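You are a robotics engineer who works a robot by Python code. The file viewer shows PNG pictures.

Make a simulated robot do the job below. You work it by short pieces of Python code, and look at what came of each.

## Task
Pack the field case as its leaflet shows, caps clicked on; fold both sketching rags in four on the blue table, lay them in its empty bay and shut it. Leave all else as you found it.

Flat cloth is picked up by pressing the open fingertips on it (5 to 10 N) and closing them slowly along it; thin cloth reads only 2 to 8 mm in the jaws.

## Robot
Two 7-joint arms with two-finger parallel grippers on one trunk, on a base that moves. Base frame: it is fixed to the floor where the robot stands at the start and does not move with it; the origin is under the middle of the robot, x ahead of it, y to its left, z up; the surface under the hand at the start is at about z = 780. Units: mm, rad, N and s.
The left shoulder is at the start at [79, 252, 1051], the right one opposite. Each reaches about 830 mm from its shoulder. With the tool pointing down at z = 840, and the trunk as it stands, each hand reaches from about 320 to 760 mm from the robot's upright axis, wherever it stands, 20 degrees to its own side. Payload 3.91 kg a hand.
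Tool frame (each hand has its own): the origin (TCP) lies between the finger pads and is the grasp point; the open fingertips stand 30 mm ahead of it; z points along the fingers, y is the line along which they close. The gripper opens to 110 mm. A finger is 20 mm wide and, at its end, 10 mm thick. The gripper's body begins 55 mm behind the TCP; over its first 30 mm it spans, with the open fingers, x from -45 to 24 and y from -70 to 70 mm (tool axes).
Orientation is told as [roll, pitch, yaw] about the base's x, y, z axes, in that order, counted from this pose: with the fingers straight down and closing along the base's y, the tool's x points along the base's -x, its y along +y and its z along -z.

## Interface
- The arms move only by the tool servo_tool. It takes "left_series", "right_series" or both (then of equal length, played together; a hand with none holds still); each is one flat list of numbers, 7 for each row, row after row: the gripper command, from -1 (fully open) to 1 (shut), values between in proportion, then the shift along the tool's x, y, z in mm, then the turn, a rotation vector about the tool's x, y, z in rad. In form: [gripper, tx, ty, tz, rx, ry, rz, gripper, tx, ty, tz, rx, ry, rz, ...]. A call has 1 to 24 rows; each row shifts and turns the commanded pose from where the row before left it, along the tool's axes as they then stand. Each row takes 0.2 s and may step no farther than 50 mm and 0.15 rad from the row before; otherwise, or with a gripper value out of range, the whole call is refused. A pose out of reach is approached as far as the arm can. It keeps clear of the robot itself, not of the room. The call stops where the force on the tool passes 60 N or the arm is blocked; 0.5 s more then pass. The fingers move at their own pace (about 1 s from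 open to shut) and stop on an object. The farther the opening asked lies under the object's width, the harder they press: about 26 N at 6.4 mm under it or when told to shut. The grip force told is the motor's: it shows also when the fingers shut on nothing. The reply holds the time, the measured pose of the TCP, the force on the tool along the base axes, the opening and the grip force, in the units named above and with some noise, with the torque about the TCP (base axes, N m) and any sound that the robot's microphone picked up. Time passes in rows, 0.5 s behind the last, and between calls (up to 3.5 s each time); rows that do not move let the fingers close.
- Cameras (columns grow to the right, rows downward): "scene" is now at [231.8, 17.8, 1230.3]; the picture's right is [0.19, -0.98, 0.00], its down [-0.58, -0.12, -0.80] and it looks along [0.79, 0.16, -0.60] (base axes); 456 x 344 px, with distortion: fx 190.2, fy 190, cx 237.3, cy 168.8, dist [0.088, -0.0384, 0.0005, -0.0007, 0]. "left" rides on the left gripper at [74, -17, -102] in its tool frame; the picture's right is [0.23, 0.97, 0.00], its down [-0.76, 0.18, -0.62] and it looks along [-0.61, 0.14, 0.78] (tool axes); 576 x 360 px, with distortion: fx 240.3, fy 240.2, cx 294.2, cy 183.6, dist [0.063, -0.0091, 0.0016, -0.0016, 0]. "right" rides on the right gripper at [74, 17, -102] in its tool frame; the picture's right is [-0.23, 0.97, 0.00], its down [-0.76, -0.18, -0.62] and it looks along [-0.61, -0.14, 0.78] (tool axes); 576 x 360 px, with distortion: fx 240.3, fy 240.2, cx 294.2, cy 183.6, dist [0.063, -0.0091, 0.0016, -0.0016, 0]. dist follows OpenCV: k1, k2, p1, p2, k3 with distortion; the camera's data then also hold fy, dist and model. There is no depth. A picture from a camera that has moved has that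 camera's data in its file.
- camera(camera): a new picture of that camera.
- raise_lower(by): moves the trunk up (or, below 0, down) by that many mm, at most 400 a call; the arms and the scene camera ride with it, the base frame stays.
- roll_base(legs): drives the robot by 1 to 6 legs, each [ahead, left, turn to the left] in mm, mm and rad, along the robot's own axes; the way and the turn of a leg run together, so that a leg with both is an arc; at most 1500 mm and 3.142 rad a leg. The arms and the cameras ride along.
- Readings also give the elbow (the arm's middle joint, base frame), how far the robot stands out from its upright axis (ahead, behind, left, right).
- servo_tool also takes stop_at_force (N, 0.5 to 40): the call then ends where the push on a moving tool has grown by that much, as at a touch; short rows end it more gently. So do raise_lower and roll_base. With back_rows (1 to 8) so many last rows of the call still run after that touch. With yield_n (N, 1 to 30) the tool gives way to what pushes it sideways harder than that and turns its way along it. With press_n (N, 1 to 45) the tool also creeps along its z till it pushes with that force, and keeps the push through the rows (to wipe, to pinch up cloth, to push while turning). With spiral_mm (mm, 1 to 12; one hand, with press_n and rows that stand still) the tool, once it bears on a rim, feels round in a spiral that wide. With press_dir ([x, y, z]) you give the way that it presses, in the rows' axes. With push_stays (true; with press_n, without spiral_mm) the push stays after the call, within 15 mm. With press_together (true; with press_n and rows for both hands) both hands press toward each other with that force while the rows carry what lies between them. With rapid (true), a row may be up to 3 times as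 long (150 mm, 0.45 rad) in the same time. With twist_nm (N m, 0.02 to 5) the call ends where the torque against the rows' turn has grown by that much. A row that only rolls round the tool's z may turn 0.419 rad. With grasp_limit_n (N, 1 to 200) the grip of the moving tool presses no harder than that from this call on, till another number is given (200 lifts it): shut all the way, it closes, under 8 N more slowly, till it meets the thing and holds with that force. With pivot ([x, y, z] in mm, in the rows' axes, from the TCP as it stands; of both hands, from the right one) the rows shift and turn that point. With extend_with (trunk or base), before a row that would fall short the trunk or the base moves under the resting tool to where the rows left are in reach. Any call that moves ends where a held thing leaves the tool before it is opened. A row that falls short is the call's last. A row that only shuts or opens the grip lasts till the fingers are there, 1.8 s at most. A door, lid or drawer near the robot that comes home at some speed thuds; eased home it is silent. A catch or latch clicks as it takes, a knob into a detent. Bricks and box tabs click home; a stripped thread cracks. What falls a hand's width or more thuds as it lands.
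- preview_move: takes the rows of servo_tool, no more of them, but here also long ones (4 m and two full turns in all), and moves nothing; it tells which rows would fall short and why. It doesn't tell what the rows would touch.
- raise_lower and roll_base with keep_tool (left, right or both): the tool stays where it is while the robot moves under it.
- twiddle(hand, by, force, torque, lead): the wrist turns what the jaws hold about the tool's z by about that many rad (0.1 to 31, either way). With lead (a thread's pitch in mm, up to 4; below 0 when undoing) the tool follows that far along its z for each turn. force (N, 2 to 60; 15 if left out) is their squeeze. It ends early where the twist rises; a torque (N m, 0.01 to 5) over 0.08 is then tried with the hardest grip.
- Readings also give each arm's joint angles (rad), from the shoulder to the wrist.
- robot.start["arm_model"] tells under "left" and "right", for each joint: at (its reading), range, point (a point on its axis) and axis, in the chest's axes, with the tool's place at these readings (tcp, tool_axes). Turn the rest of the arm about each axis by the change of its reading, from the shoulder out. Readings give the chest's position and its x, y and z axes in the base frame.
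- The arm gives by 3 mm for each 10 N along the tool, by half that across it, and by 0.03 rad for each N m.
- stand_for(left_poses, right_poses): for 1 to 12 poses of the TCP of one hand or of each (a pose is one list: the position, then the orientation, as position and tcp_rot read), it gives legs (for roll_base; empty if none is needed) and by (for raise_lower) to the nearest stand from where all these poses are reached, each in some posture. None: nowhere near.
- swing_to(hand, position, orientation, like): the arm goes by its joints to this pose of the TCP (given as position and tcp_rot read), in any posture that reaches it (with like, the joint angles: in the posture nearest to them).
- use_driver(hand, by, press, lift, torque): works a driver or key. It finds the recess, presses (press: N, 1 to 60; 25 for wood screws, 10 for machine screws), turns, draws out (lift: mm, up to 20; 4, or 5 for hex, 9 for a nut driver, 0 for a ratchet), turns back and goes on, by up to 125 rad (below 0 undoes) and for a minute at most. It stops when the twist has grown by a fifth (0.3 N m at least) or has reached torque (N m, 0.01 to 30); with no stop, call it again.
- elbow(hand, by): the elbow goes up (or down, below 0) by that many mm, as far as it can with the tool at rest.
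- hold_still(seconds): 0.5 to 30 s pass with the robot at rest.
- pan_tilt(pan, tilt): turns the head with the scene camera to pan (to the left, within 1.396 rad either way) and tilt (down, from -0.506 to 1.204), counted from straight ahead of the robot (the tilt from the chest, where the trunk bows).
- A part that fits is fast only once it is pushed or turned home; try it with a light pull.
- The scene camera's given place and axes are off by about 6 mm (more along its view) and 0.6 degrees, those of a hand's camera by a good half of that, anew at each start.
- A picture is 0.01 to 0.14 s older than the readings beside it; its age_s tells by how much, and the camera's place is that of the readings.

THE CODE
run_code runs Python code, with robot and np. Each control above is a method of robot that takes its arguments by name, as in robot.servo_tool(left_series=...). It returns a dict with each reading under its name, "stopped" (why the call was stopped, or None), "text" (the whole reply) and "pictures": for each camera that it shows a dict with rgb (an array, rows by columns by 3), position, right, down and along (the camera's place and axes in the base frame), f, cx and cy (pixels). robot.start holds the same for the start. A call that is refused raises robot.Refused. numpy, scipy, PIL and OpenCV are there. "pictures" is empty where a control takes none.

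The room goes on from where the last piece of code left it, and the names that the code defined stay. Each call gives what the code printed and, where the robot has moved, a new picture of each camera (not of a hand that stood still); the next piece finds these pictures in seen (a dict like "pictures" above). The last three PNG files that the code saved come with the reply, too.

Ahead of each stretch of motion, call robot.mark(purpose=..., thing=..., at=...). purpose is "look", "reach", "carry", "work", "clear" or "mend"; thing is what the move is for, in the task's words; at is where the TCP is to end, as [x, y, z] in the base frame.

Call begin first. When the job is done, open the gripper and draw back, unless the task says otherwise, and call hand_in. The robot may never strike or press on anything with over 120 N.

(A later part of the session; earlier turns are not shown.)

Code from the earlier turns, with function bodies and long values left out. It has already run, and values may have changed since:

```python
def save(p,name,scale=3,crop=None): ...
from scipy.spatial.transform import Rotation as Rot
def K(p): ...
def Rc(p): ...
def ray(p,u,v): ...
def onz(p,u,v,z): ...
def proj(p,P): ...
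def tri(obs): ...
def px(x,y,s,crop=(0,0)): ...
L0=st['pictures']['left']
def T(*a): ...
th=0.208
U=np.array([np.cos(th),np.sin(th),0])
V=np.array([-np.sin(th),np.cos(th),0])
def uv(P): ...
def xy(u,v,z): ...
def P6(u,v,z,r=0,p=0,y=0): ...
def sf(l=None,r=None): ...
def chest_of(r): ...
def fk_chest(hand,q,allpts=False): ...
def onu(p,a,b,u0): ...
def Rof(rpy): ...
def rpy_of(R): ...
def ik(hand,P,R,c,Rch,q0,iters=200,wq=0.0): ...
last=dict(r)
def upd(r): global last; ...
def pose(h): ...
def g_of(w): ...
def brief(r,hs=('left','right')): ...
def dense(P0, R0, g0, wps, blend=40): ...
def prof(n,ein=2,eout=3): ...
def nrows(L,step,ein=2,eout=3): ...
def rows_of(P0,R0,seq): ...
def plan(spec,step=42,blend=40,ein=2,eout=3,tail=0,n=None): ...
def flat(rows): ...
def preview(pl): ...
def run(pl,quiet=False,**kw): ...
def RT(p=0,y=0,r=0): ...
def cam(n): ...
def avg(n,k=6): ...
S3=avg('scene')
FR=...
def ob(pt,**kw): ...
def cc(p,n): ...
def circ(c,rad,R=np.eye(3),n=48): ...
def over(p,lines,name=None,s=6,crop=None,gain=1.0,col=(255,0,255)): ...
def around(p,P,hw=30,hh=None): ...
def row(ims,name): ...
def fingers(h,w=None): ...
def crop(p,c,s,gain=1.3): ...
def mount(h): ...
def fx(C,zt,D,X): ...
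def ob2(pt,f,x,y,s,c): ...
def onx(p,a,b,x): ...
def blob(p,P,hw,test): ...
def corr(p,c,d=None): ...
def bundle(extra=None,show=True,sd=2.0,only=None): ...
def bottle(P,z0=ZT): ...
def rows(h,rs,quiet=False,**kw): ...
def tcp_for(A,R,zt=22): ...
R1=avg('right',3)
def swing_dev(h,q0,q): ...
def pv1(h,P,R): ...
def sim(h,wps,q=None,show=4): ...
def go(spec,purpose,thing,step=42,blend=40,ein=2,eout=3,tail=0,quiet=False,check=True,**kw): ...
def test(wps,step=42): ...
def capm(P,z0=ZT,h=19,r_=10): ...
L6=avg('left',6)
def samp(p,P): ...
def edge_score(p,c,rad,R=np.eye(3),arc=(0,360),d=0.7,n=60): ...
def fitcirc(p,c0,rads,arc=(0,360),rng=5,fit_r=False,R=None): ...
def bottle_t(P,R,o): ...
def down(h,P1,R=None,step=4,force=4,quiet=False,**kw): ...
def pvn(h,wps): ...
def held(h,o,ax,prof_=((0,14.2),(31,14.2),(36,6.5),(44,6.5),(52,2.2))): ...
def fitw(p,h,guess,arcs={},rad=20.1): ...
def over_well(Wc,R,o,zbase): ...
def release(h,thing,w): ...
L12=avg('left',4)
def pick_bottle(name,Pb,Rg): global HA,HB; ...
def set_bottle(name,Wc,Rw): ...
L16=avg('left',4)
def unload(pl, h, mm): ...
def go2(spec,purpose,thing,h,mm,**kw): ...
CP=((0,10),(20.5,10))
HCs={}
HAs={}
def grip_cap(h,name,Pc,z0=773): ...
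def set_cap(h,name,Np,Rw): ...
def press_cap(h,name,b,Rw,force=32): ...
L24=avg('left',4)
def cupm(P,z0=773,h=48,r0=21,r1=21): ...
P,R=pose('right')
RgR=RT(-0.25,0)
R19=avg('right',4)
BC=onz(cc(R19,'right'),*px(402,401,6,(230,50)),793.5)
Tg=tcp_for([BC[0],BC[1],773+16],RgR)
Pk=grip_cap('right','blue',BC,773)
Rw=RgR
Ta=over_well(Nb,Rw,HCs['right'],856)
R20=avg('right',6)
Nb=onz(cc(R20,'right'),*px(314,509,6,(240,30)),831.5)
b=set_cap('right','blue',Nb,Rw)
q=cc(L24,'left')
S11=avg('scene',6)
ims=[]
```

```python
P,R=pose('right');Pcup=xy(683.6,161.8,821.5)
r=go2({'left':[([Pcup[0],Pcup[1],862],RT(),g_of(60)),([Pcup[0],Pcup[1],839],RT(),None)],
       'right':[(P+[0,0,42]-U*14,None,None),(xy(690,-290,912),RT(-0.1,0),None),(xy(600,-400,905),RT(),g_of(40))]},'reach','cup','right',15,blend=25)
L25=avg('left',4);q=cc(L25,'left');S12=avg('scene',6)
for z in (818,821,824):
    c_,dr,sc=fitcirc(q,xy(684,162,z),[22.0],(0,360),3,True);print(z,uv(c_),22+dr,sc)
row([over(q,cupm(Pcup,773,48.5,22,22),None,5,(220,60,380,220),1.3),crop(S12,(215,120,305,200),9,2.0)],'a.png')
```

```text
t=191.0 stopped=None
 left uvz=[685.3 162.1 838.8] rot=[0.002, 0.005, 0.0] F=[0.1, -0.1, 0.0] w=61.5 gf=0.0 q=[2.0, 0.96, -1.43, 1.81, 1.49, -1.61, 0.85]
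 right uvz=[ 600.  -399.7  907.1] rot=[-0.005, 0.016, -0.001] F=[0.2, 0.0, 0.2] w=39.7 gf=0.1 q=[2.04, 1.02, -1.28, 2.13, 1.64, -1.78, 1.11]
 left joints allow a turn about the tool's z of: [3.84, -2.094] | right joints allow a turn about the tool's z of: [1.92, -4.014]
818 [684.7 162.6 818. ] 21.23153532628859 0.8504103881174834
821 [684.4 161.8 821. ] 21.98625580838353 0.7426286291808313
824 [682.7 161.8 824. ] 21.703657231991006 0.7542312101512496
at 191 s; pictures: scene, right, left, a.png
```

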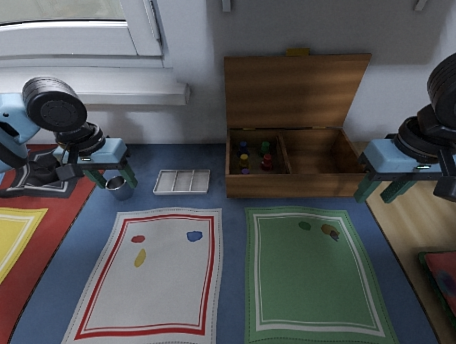

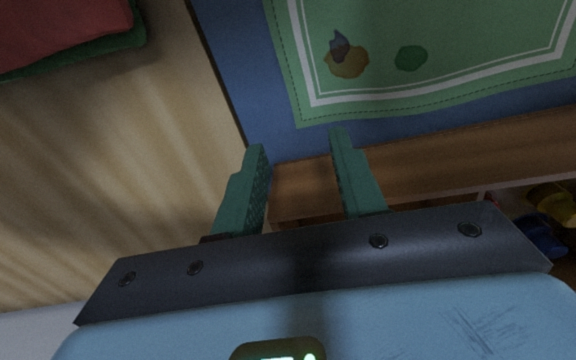

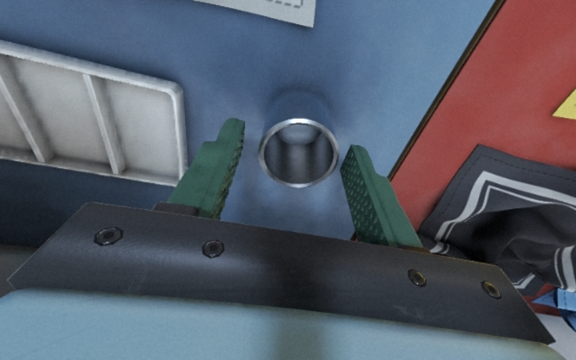

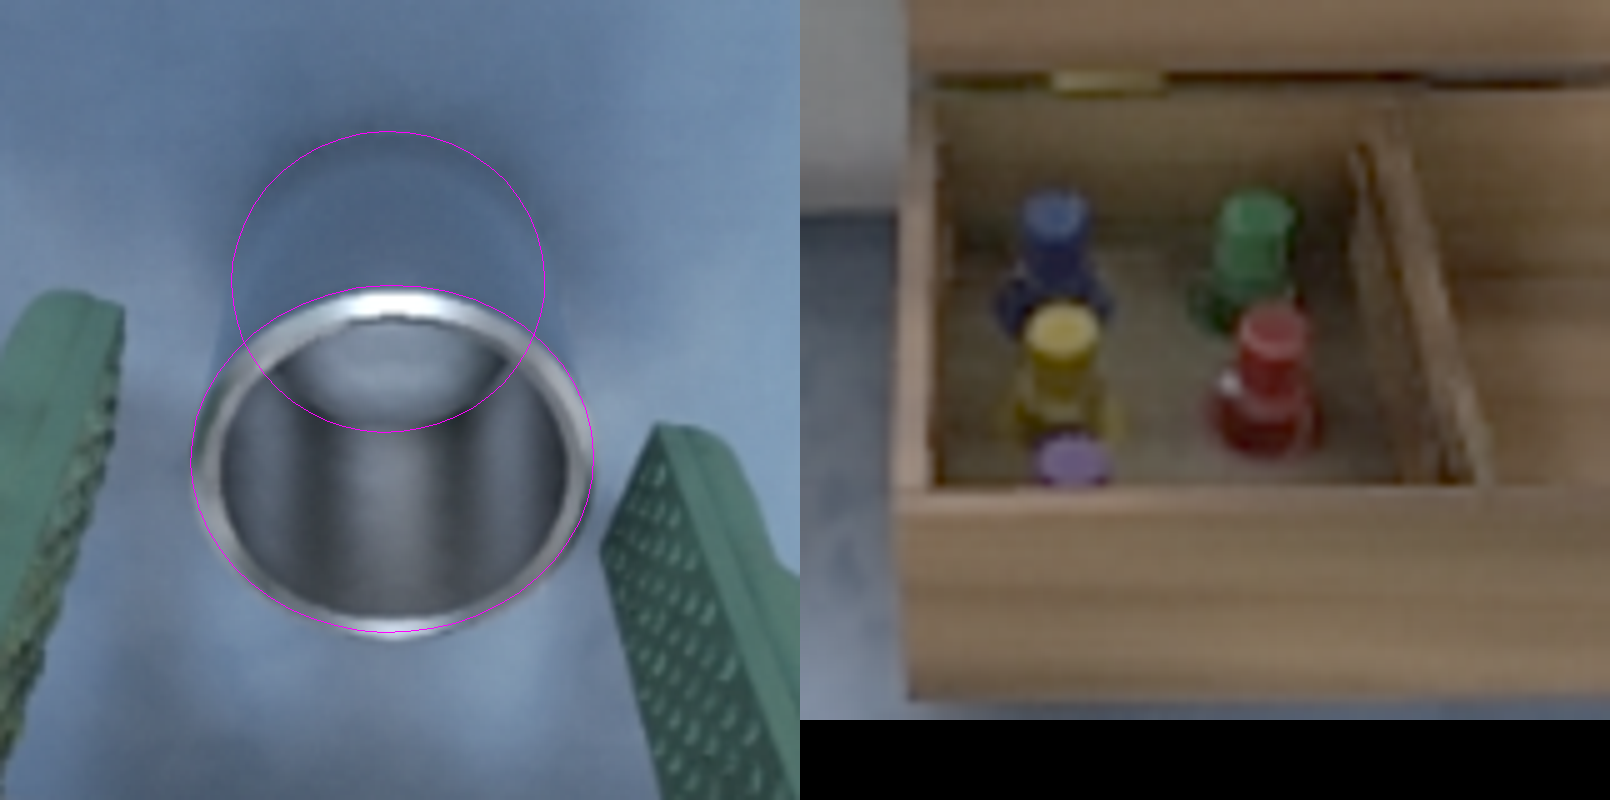

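```python
robot.mark(purpose="reach", thing="cup", at=list(pose('left')[0]))
r=rows('left',[[1,0,0,0,0,0,0]],grasp_limit_n=12)
assert 39<last['left_width']<48
Pk,Rk=pose('left');HB=Rk.T@(xy(684.2,161.9,773)-Pk);HB[1]=-0.4;HA=Rk.T@np.array([0,0,1.]);print(HB)
Rw=RT();Wc=xy(711.2,-211.5,797);Ta=over_well(Wc,Rw,HB,866)
r=go({'left':[(Pk+[0,0,60],None,None),(xy(700,-20,938),Rw,None),(Ta+V*25+[0,0,5],Rw,None),(Ta,Rw,None)]},'carry','cup',blend=25)
L26=avg('left',6);q=cc(L26,'left');CUP=((0,21.8),(48.5,21.8))
c_,dr,sc=fitcirc(q,Wc,[22.7],(100,260),4);print(uv(c_),sc)
over(q,held('left',HB,HA,CUP)+[circ(Wc,22.7),circ(xy(708.9,-151.5,839.5),9.5),circ(xy(763,-214,839.5),9.5)],'a.png',5,(200,30,440,220),2)
```

```text
t=192.4 stopped=None
 left uvz=[685.3 162.1 838.4] rot=[0.002, 0.005, 0.0] F=[-0.2, -0.3, 0.0] w=42.8 gf=10.3 q=[2.0, 0.96, -1.43, 1.81, 1.49, -1.61, 0.85]
 left joints allow a turn about the tool's z of: [3.84, -2.094]
[ 0.8 -0.4 65.4]
t=195.5 stopped=None
 left uvz=[ 712.2 -210.5  932. ] rot=[0.0, 0.0, 0.001] F=[0.0, -0.1, 0.0] w=42.8 gf=9.8 q=[2.21, -0.08, -1.42, 1.11, 1.56, -1.73, 1.2]
 left joints allow a turn about the tool's z of: [4.189, -1.745]
[ 711.9 -211.4  797. ] 0.4928291831700099
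at 195 s; pictures: scene, left, a.png
```

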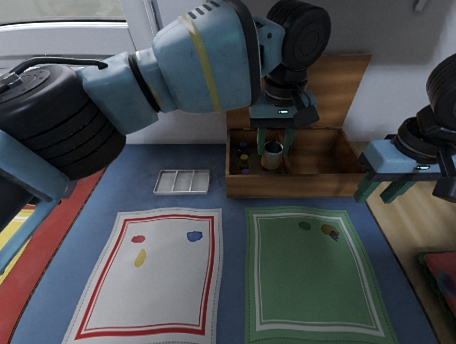

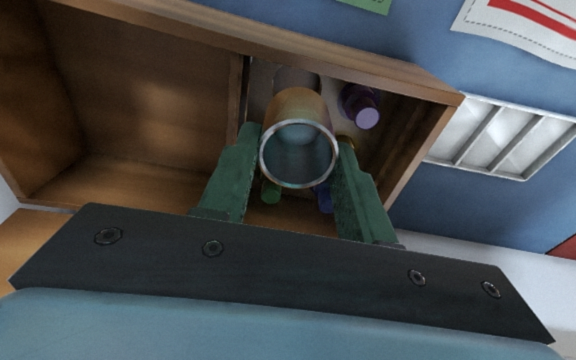

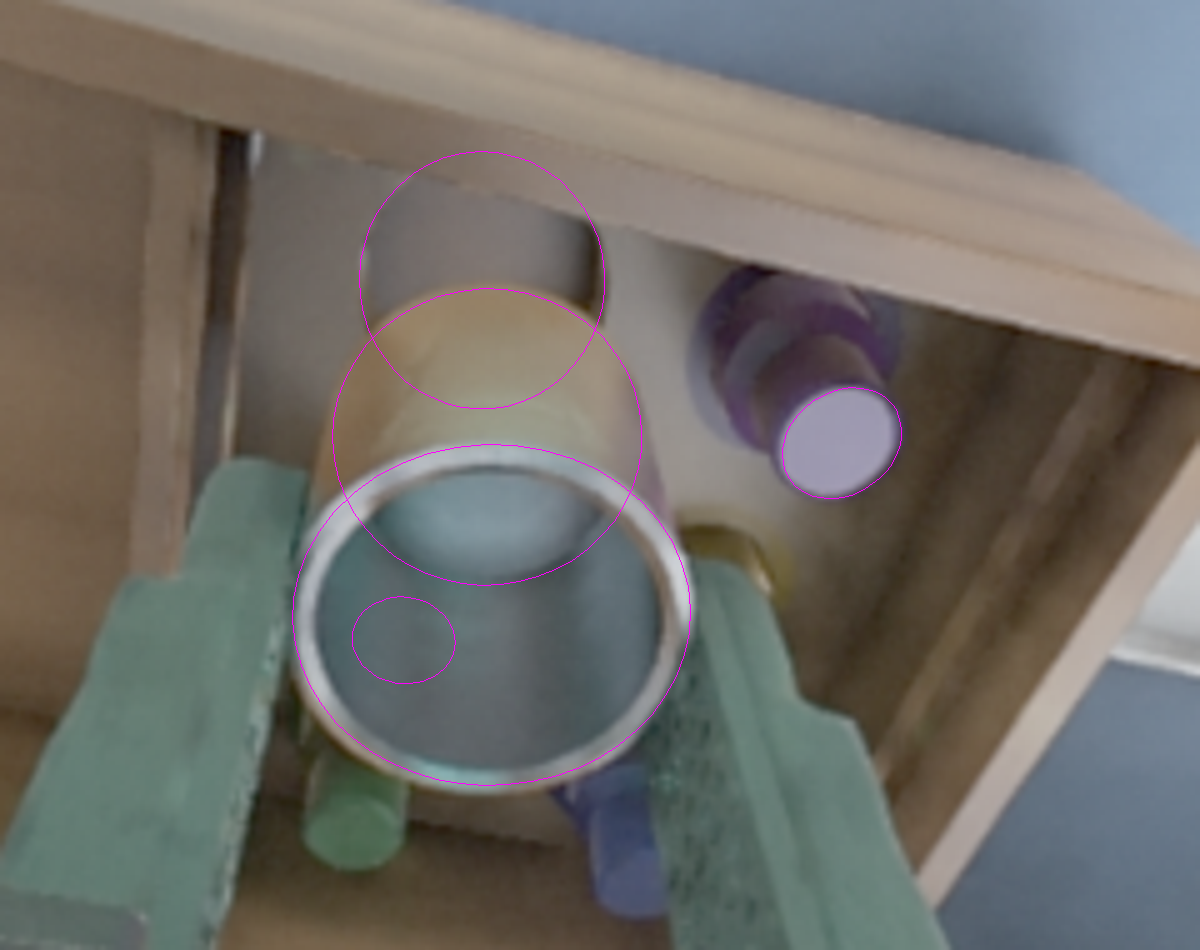

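```python
Wc=xy(711.2,-211.3,797);Ta=over_well(Wc,Rw,HB,808)
r=go({'left':[(Ta,Rw,None)]},'carry','cup',step=18)
Tb=over_well(Wc,Rw,HB,774)
robot.mark(purpose="carry", thing="cup", at=list(Tb+[0,0,7]))
r=down('left',Tb,Rw);P,R=pose('left');print('base',uv(P+R@HB))
```

```text
t=196.9 stopped=None
 left uvz=[ 711.9 -212.   873. ] rot=[0.002, 0.0, 0.0] F=[0.4, 0.0, -0.1] w=42.8 gf=10.2 q=[2.12, -0.07, -1.48, 1.14, 1.51, -1.64, 1.21]
 left joints allow a turn about the tool's z of: [4.189, -1.745]
t=199.3 stopped=stopped in row 9 (left hand): the force on the tool changed by as much as was asked; the commanded pose now lies on the row's line, as far along as the tool got
 left uvz=[ 712.3 -210.9  845.5] rot=[-0.007, -0.002, 0.0] F=[0.4, 0.0, -0.4] w=42.8 gf=10.2 q=[2.07, -0.06, -1.5, 1.14, 1.47, -1.6, 1.2]
 left joints allow a turn about the tool's z of: [4.189, -1.745] | stopped in row 9 (left hand): the force on the tool changed by as much as was asked; the commanded pose now lies on the row's line, as far along as the tool got
base [ 711.6 -211.8  780.1]
at 199 s; pictures: scene, left
```

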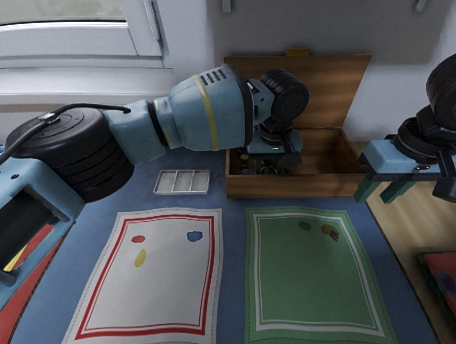

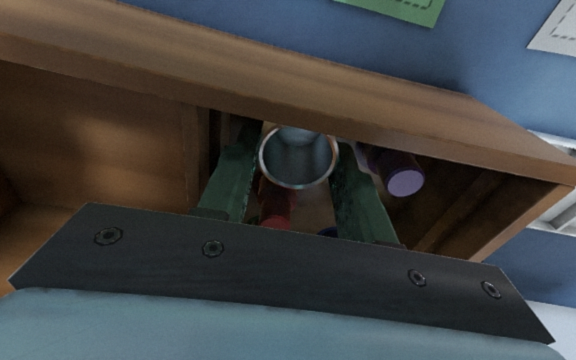

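```python
release('left','cup',50)
P,R=pose('left');Rg=RT(-0.15,0)
r=go({'left':[(P+[0,0,62],None,None),(xy(712,-50,907),RT(-0.1,0),g_of(68)),(xy(716,15,860),Rg,None)]},'reach','tray',blend=25)
L27=avg('left',6);q=cc(L27,'left');S13=avg('scene',6)
crop(L27,(160,20,450,210),5,1.2).save('a.png');crop(L6,(365,70,555,185),7,1.0).save('b.png');crop(S13,(215,120,305,200),9,2.0).save('c.png')
```

```text
t=202.3 stopped=None
 left uvz=[716.6  15.1 860.8] rot=[0.005, -0.147, -0.004] F=[0.1, -0.3, 0.2] w=68.7 gf=0.0 q=[2.06, 0.6, -1.46, 1.76, 1.38, -1.59, 1.14]
 left joints allow a turn about the tool's z of: [4.014, -1.92]
at 202 s; pictures: scene, left, a.png, b.png, c.png
```

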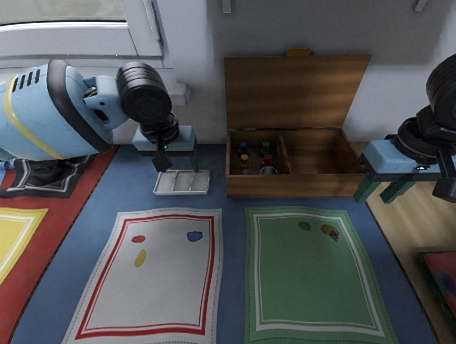

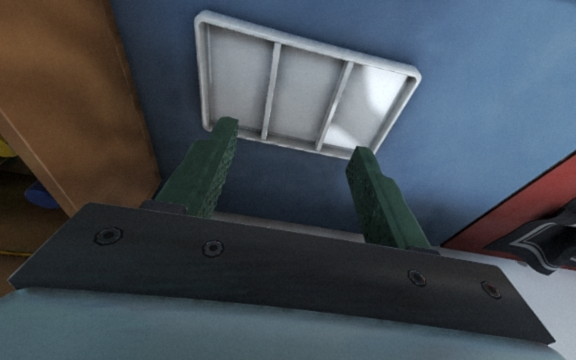

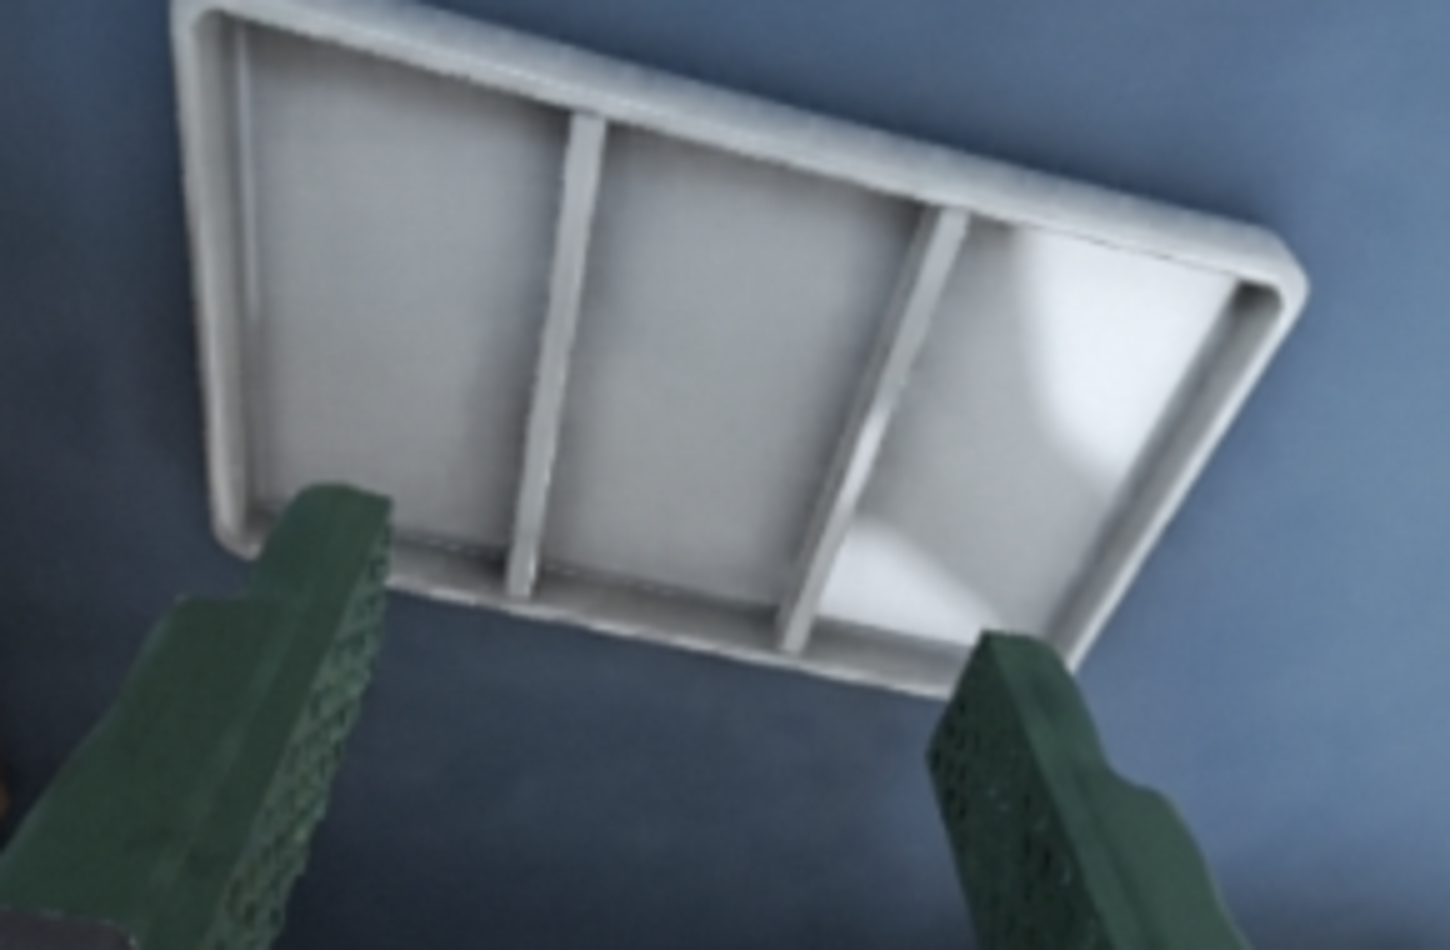

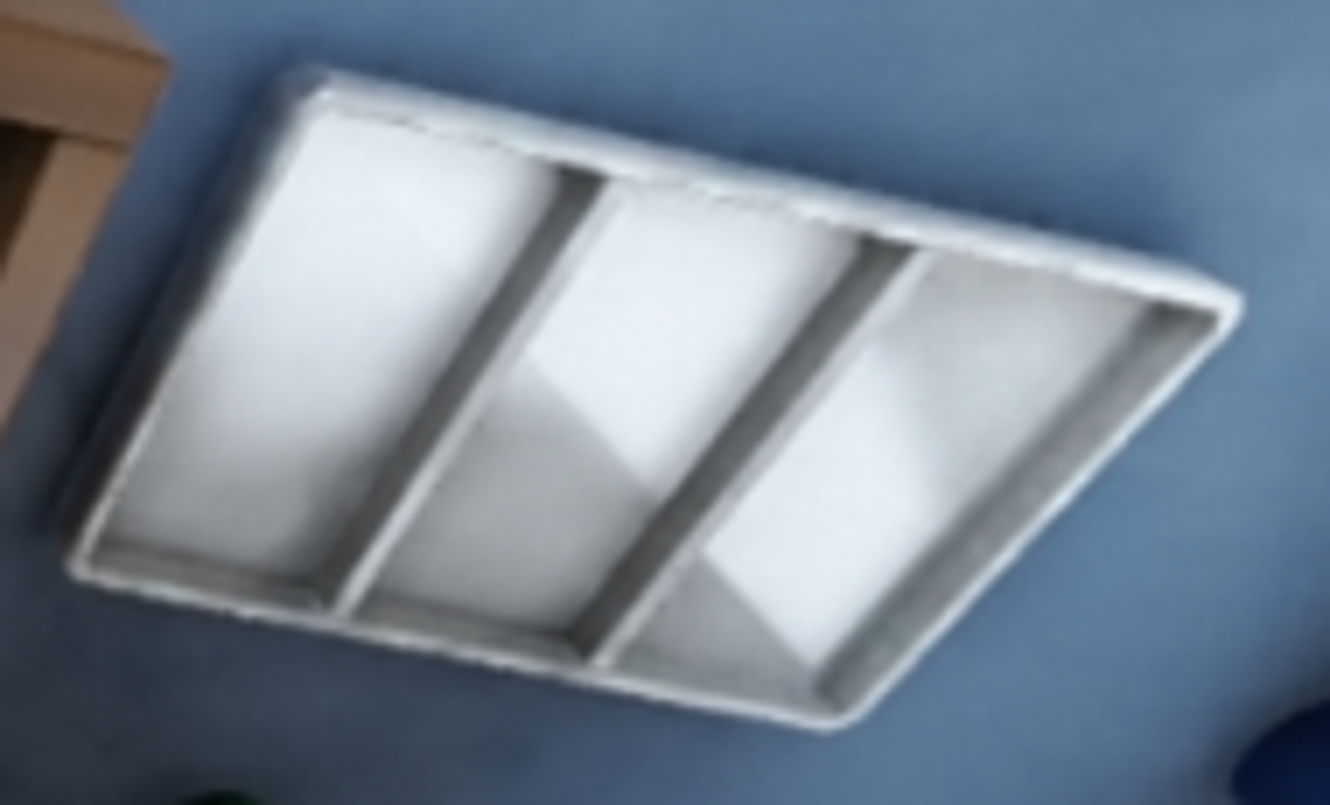

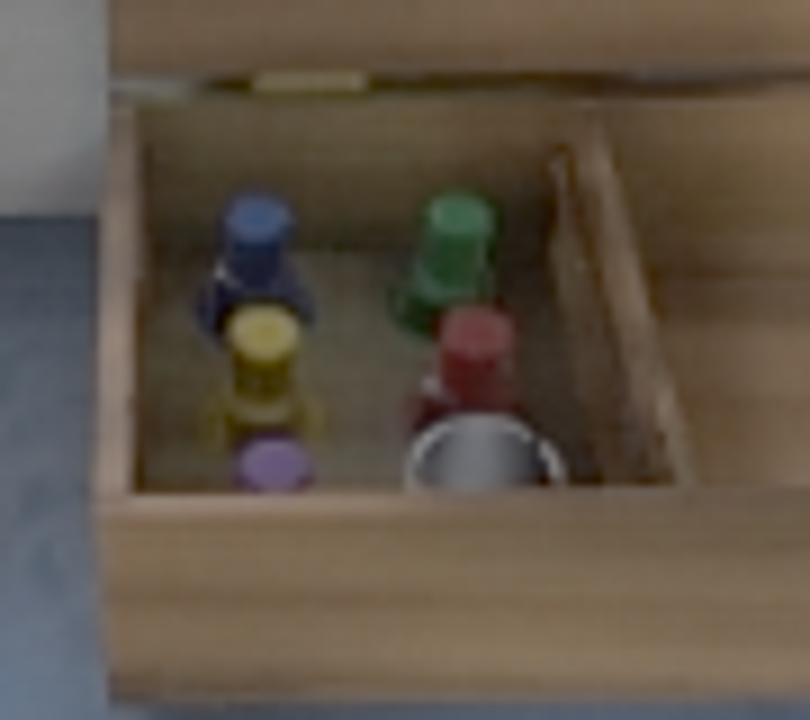

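```python
q6=cc(L6,'left');q=cc(L27,'left')
A=lambda x,y:(q,*px(x,y,5,(160,20)));B=lambda x,y:(q6,*px(x,y,7,(365,70)))
for n,a,b in (('d1 back',A(519,598),B(340,612)),('d2 back',A(793,652),B(598,663)),('d1 front',A(590,117),B(617,178)),('d2 front',A(956,210),B(927,252)),('d2 floor back',A(776,610),B(570,630))):
    Xx,e=tri([a,b]);print(n,uv(Xx),e)
for z in (783,785):
  print(z)
  for n,a in dict(d1b=A(519,598),d2b=A(793,652),d1f=A(590,117),d2f=A(956,210),R1=A(178,60),R2=A(210,510),L1=A(1290,325),L2=A(1080,662),B1=A(420,597),B2=A(930,697),F1=A(330,32),F2=A(1150,253)).items(): print(n,uv(onz(*a,z)),end='; ')
  print()
```

```text
d1 back [758.2  -5.5 784. ] [0.9, 0.9]
d2 back [758.5  41.9 782.8] [0.8, 0.8]
d1 front [686.3  -6.3 783.2] [1.1, 1.1]
d2 front [686.   40.4 783.9] [1.5, 1.5]
d2 floor back [756.   38.3 776.6] [1.4, 1.4]
783
d1b [757.9  -5.7 783. ]; d2b [757.5  41.5 783. ]; d1f [685.3  -6.5 783. ]; d2f [684.7  40.3 783. ]; R1 [691.4 -54.3 783. ]; R2 [753.5 -54.5 783. ]; L1 [688.4  88.8 783. ]; L2 [747.5  89.2 783. ]; B1 [761.9 -21.7 783. ]; B2 [761.2  67.8 783. ]; F1 [684.1 -37.1 783. ]; F2 [684.   66.3 783. ]; 
785
d1b [756.4  -5.7 785. ]; d2b [755.9  40.9 785. ]; d1f [684.6  -6.5 785. ]; d2f [684.1  39.7 785. ]; R1 [690.7 -53.7 785. ]; R2 [752.  -53.9 785. ]; L1 [687.7  87.7 785. ]; L2 [746.1  88.1 785. ]; B1 [760.3 -21.5 785. ]; B2 [759.6  66.9 785. ]; F1 [683.5 -36.6 785. ]; F2 [683.4  65.5 785. ];
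at 202 s; pictures: none, as the robot has not moved
```

```python
Rg=RT(-0.15,0.007);Tg=xy(720,17.2,777.5+1.5)-Rg@np.array([0,0,30.])
r=go({'left':[(Tg+[0,0,12],Rg,g_of(64))]},'reach','tray',step=18)
r=down('left',Tg-[0,0,1],Rg,step=3,force=2)
L28=avg('left',4);crop(L28,(150,50,450,220),5,1.2).save('a.png')
```

```text
t=203.5 stopped=None
 left uvz=[715.3  17.3 820.8] rot=[-0.002, -0.155, 0.005] F=[0.2, -0.1, -0.2] w=65.7 gf=0.0 q=[2.01, 0.62, -1.51, 1.76, 1.31, -1.51, 1.16]
 left joints allow a turn about the tool's z of: [4.189, -1.92]
t=205.1 stopped=stopped in row 5 (left hand): the force on the tool changed by as much as was asked; the commanded pose now lies on the row's line, as far along as the tool got
 left uvz=[715.9  16.7 810.7] rot=[0.0, -0.147, 0.014] F=[0.2, 0.1, 0.3] w=65.7 gf=0.1 q=[1.99, 0.61, -1.52, 1.75, 1.3, -1.5, 1.16]
 left joints allow a turn about the tool's z of: [4.189, -1.92] | stopped in row 5 (left hand): the force on the tool changed by as much as was asked; the commanded pose now lies on the row's line, as far along as the tool got
at 205 s; pictures: scene, left, a.png
```

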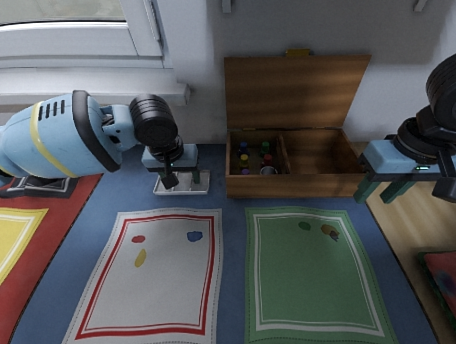

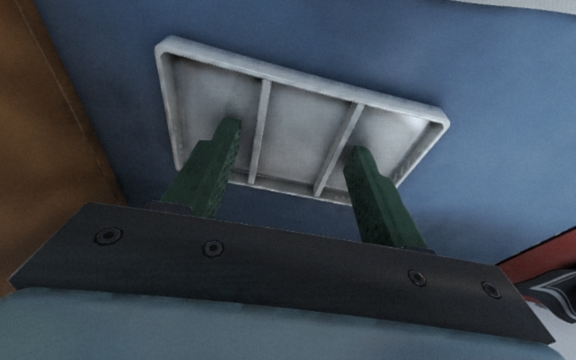

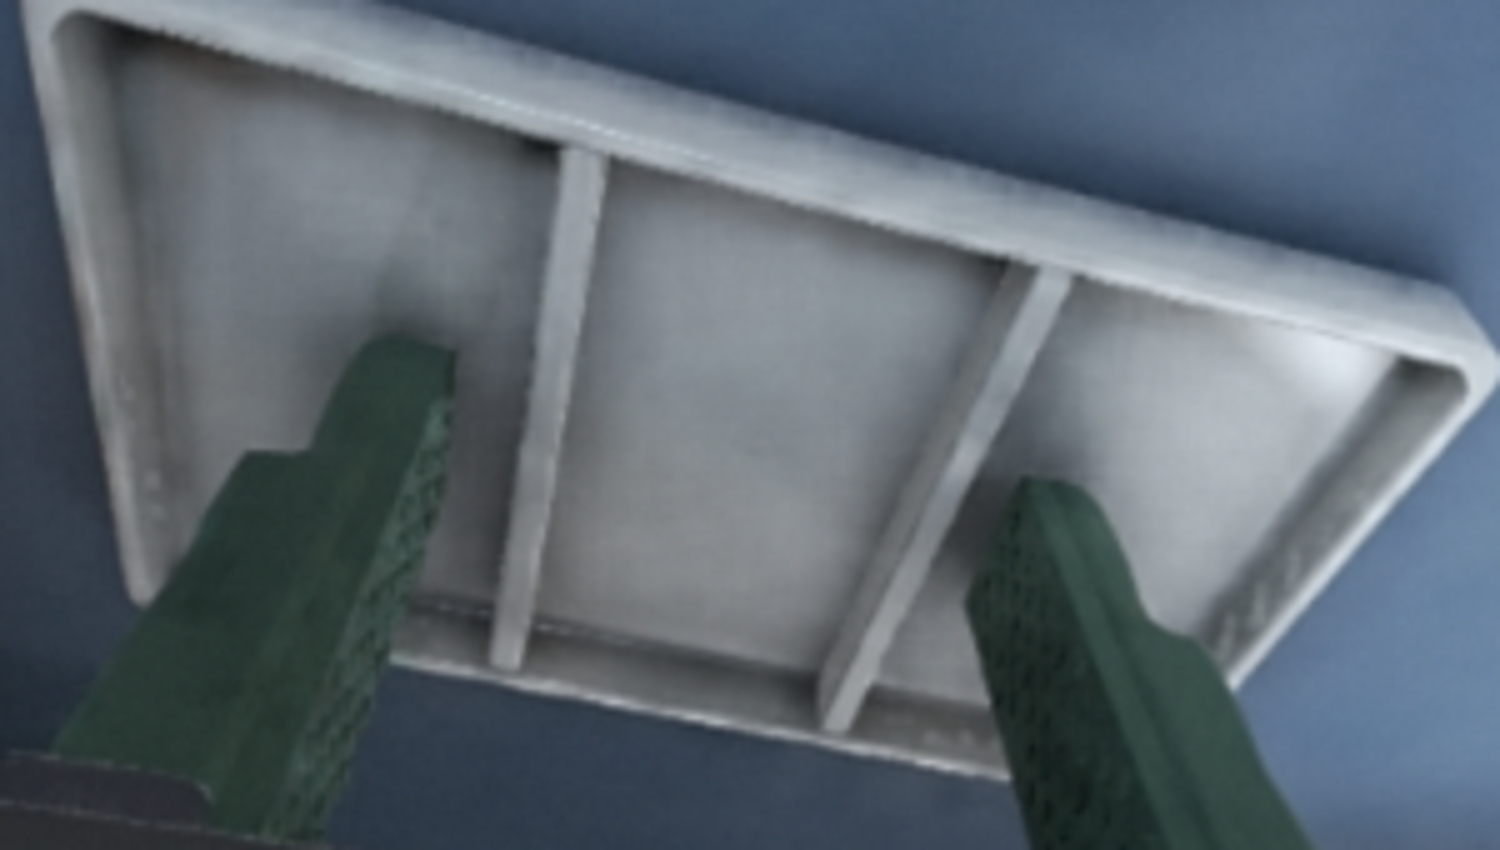

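```python
robot.mark(purpose="reach", thing="tray", at=list(pose('left')[0]))
r=rows('left',[[1,0,0,0,0,0,0]],grasp_limit_n=12)
assert 44<last['left_width']<54
Pk,Rk=pose('left');L29=avg('left',5);q=cc(L29,'left')
HT=Rk.T@(xy(721,uv(Pk)[1],784)-Pk);print(HT)
Rw=RT(-0.15,0.004);Tc=xy(785,-182,885)-Rw@HT
r=go({'left':[(Pk+[0,0,105],Rw,None),(Tc,Rw,None)]},'carry','tray',blend=25,step=35)
L30=avg('left',6)
def trayl(h,o,w=71.5,d=40):
    P,R=pose(h);Rt=R@RTR;c=P+R@o
    return [[c+Rt@np.array(a) for a in([-d,-w,0],[-d,w,0],[d,w,0],[d,-w,0],[-d,-w,0])]]+[[c+Rt@np.array(a) for a in([-d+3,s*23.5,0],[d-3,s*23.5,0])] for s in(-1,1)]
RTR=Rk.T@Rot.from_rotvec([0,0,th+0.012]).as_matrix()
over(cc(L30,'left'),trayl('left',HT),'a.png',4,(120,0,490,240),1.4)
```

```text
t=206.4 stopped=None
 left uvz=[715.8  16.8 810.7] rot=[-0.002, -0.147, 0.014] F=[0.1, 0.4, 0.2] w=49.6 gf=9.5 q=[1.99, 0.61, -1.52, 1.75, 1.3, -1.5, 1.16]
 left joints allow a turn about the tool's z of: [4.189, -1.92]
[-1.2 -0.  27.2]
t=207.8 stopped=stopped in row 5 (left hand): the held thing left the tool; the commanded pose is now the measured one
 left uvz=[717.7  10.5 906.9] rot=[0.004, -0.152, 0.0] F=[-0.1, 0.2, 0.2] w=37.2 gf=0.1 q=[2.14, 0.58, -1.43, 1.74, 1.44, -1.65, 1.14]
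 left joints allow a turn about the tool's z of: [4.014, -1.92] | stopped in row 5 (left hand): the held thing left the tool; the commanded pose is now the measured one
at 208 s; pictures: scene, left, a.png
```

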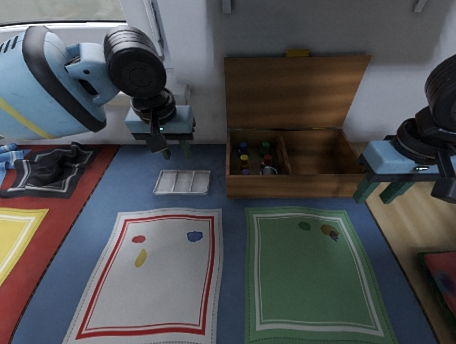

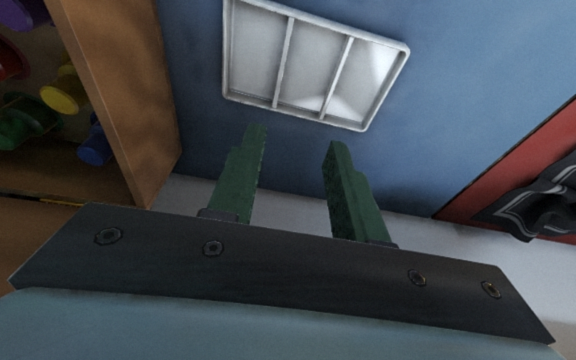

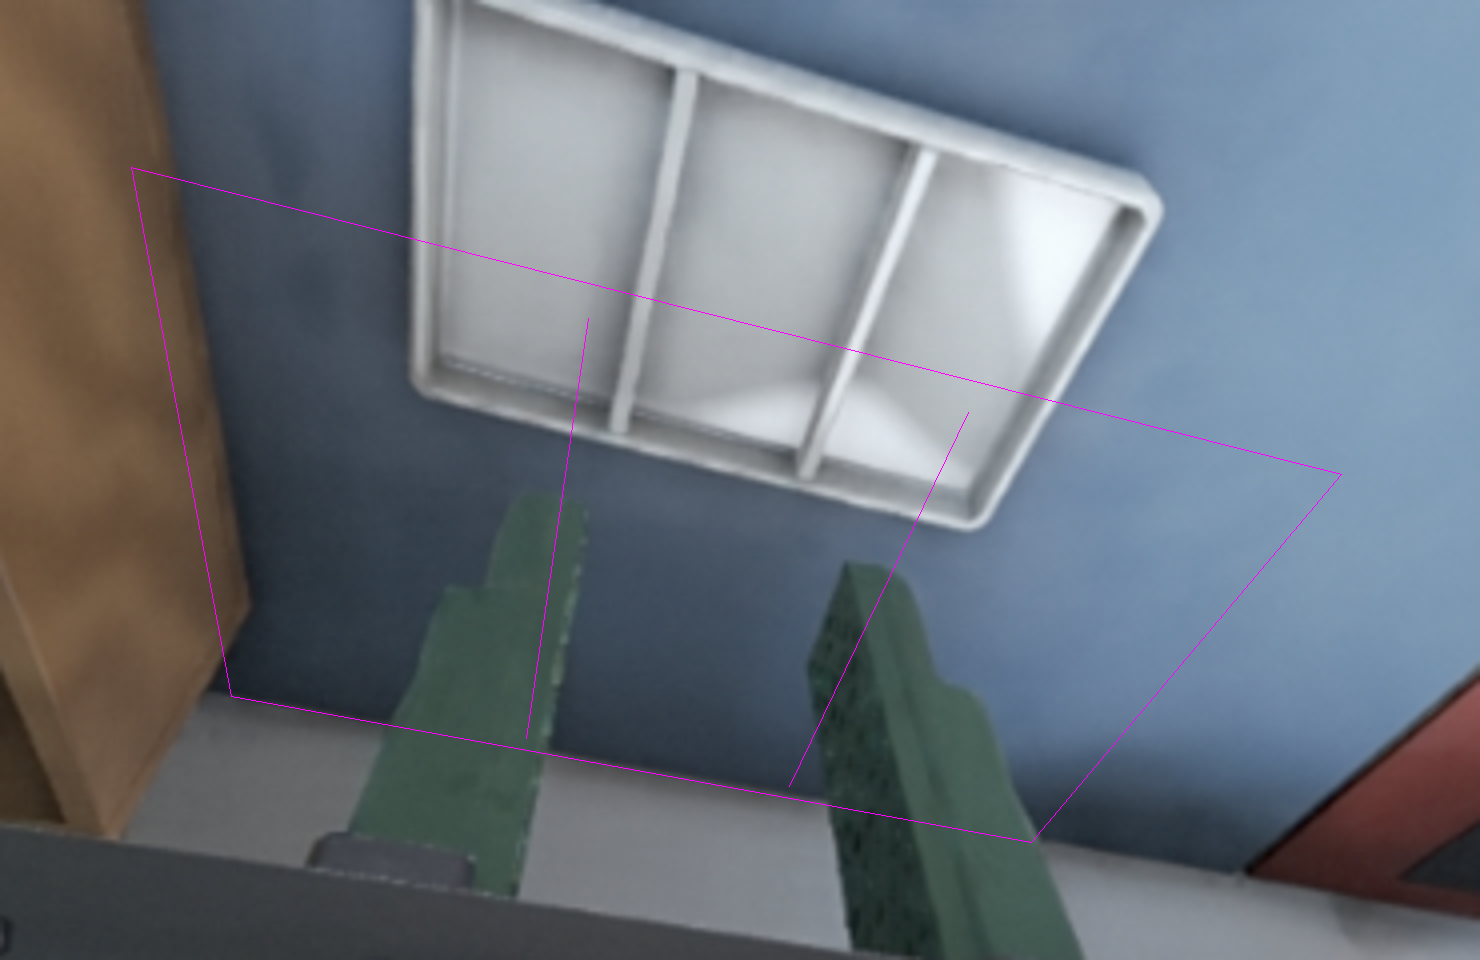

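```python
q=cc(L29,'left')
fl=[]
for sg in(-1,1): fl.append([Pk+Rk@np.array(a) for a in([10,sg*24.8,10],[10,sg*24.8,30],[-10,sg*24.8,30],[-10,sg*24.8,10])])
row([crop(L29,(220,100,280,180),11,1.3),crop(L29,(310,120,380,200),11,1.3)],'a.png')
over(q,fl,'b.png',7,(205,90,395,210),1.3)
q=cc(L30,'left');A=lambda x,y:(q,*px(x,y,4,(120,0)))
for n,a in dict(d1b=A(618,432),d2b=A(805,478),d1f=A(689,71),d2f=A(929,151)).items(): print(n,uv(onz(*a,783.5)))
print(r['text'])
```

```text
d1b [756.3  -6.6 783.5]
d2b [757.1  40.  783.5]
d1f [683.5  -5.6 783.5]
d2f [685.1  41.  783.5]
time: 207.8
left_position: [700.1, 158.5, 906.9]
left_tcp_rot: [0.004, -0.152, 0.208]
left_wrist_force: [-0.1, 0.2, 0.2]
left_moment: [-0.02, -0.01, 0.0]
left_width: 37.2
left_grasp_force: 0.1
left_joint angles: [2.136, 0.585, -1.428, 1.74, 1.445, -1.649, 1.143]
left_elbow: [471.0, 382.1, 1053.0]
right_position: [669.7, -266.8, 906.6]
right_tcp_rot: [-0.007, 0.016, 0.208]
right_wrist_force: [0.4, 0.3, 0.2]
right_moment: [-0.04, 0.06, 0.01]
right_width: 39.7
right_grasp_force: 0.1
right_joint angles: [2.033, 1.018, -1.288, 2.131, 1.634, -1.773, 1.11]
right_elbow: [567.0, -548.8, 1037.0]
left joints allow a turn about the tool's z of: [4.014, -1.92]
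trunk travel left (down, up): [-313.0, 201.0]
robot x, y, heading: [188.7, -95.1, 0.21]
stands out: [590.0, 310.0, 480.0, 590.0]
chest position: [250.3, -83.7, 1061.9]
chest axes: [[0.8218, 0.171, -0.5435], [-0.2039, 0.979, -0.0002], [0.532, 0.111, 0.8394]]
head pan, tilt: [0.0, 0.852]
stopped in row 5 (left hand): the held thing left the tool; the commanded pose is now the measured one
at 208 s; pictures: a.png, b.png
```

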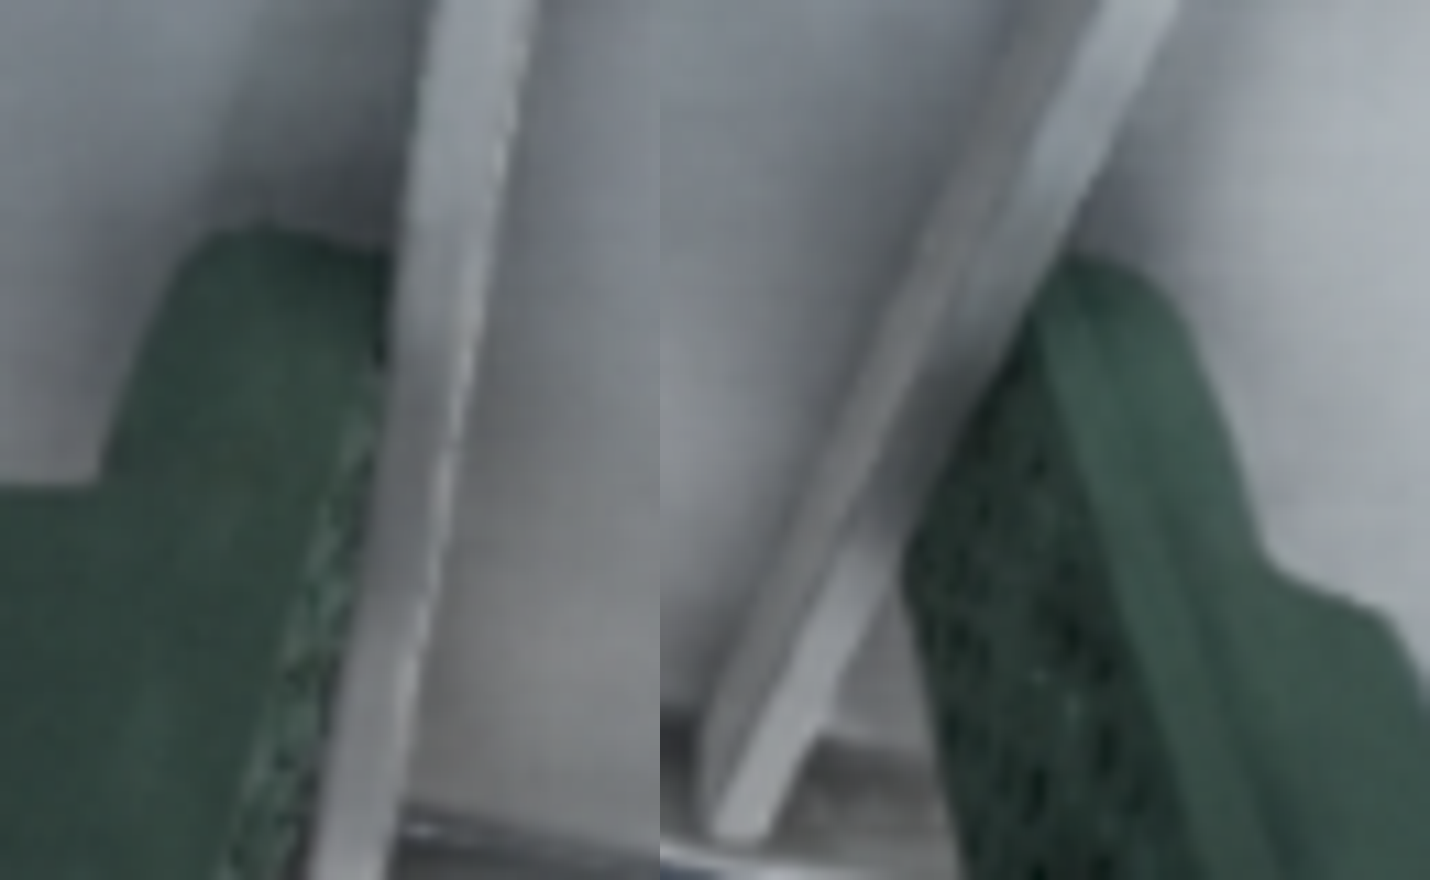

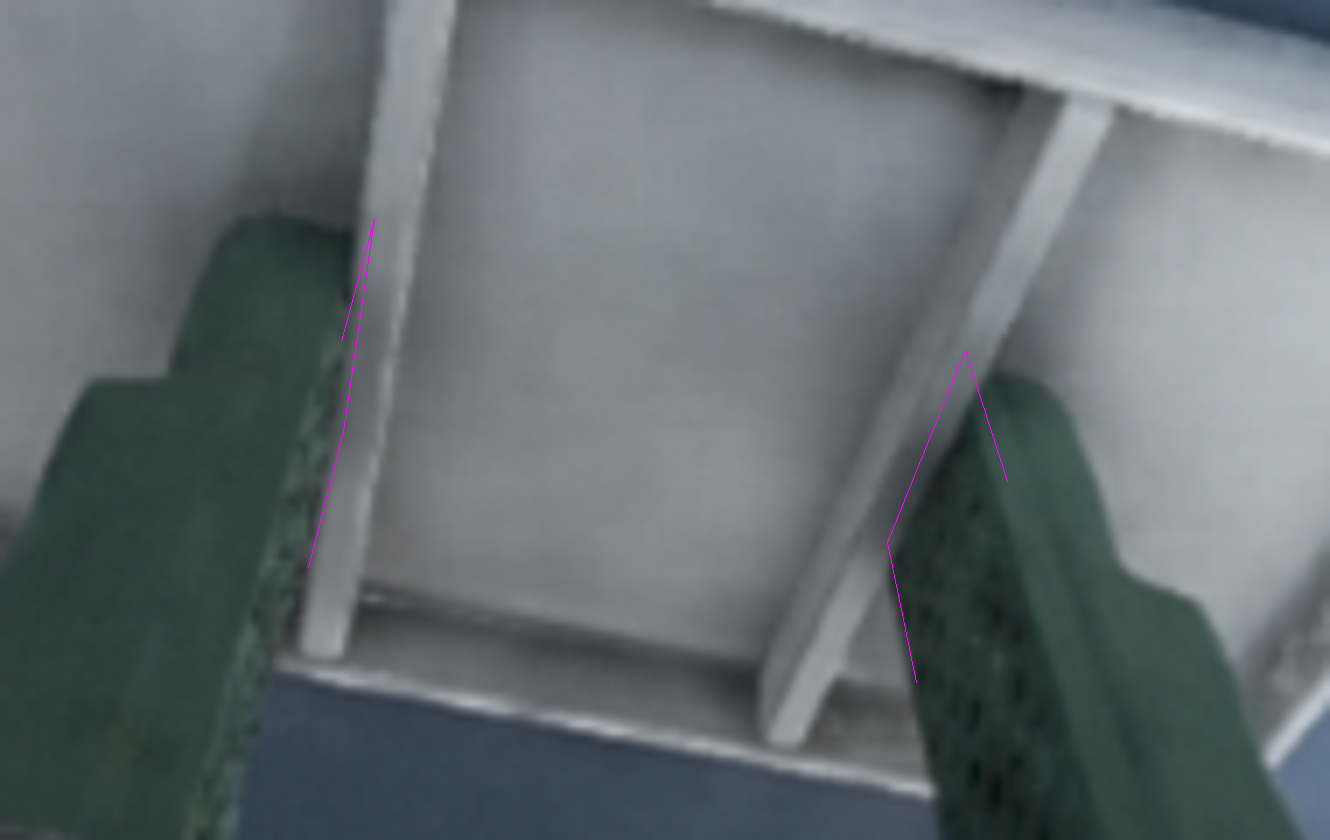

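```python
Rg=RT(-0.04,-0.008);Tg=xy(717,17.2,774.5)-Rg@np.array([0,0,30.])
r=go({'left':[(Tg+[0,0,45],Rg,g_of(62)),(Tg+[0,0,14],Rg,None)]},'mend','tray',step=30,blend=15)
r=down('left',Tg-[0,0,3],Rg,step=2,force=5)
print('tips z',pose('left')[0][2]-30)
r=rows('left',[[1,0,0,0,0,0,0]],grasp_limit_n=20)
L31=avg('left',5);crop(L31,(205,90,395,210),7,1.3).save('a.png')
```

```text
t=210.7 stopped=None
 left uvz=[715.5  16.6 817.9] rot=[0.005, -0.042, -0.007] F=[-0.2, -0.1, 0.2] w=62.4 gf=0.0 q=[2.0, 0.58, -1.5, 1.66, 1.41, -1.56, 1.08]
 left joints allow a turn about the tool's z of: [4.014, -1.92]
t=212.7 stopped=stopped in row 7 (left hand): the force on the tool changed by as much as was asked; the commanded pose now lies on the row's line, as far along as the tool got
 left uvz=[716.1  17.2 810.1] rot=[-0.002, -0.042, -0.007] F=[0.0, 0.0, 0.6] w=62.4 gf=0.1 q=[1.98, 0.58, -1.49, 1.66, 1.4, -1.55, 1.07]
 left joints allow a turn about the tool's z of: [4.014, -1.92] | stopped in row 7 (left hand): the force on the tool changed by as much as was asked; the commanded pose now lies on the row's line, as far along as the tool got
tips z 780.1
t=213.7 stopped=None
 left uvz=[716.   17.3 810.2] rot=[-0.002, -0.042, -0.007] F=[-0.1, 0.1, 0.3] w=49.4 gf=17.6 q=[1.98, 0.58, -1.49, 1.66, 1.4, -1.55, 1.07]
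 left joints allow a turn about the tool's z of: [4.014, -1.92]
at 214 s; pictures: scene, left, a.png
```

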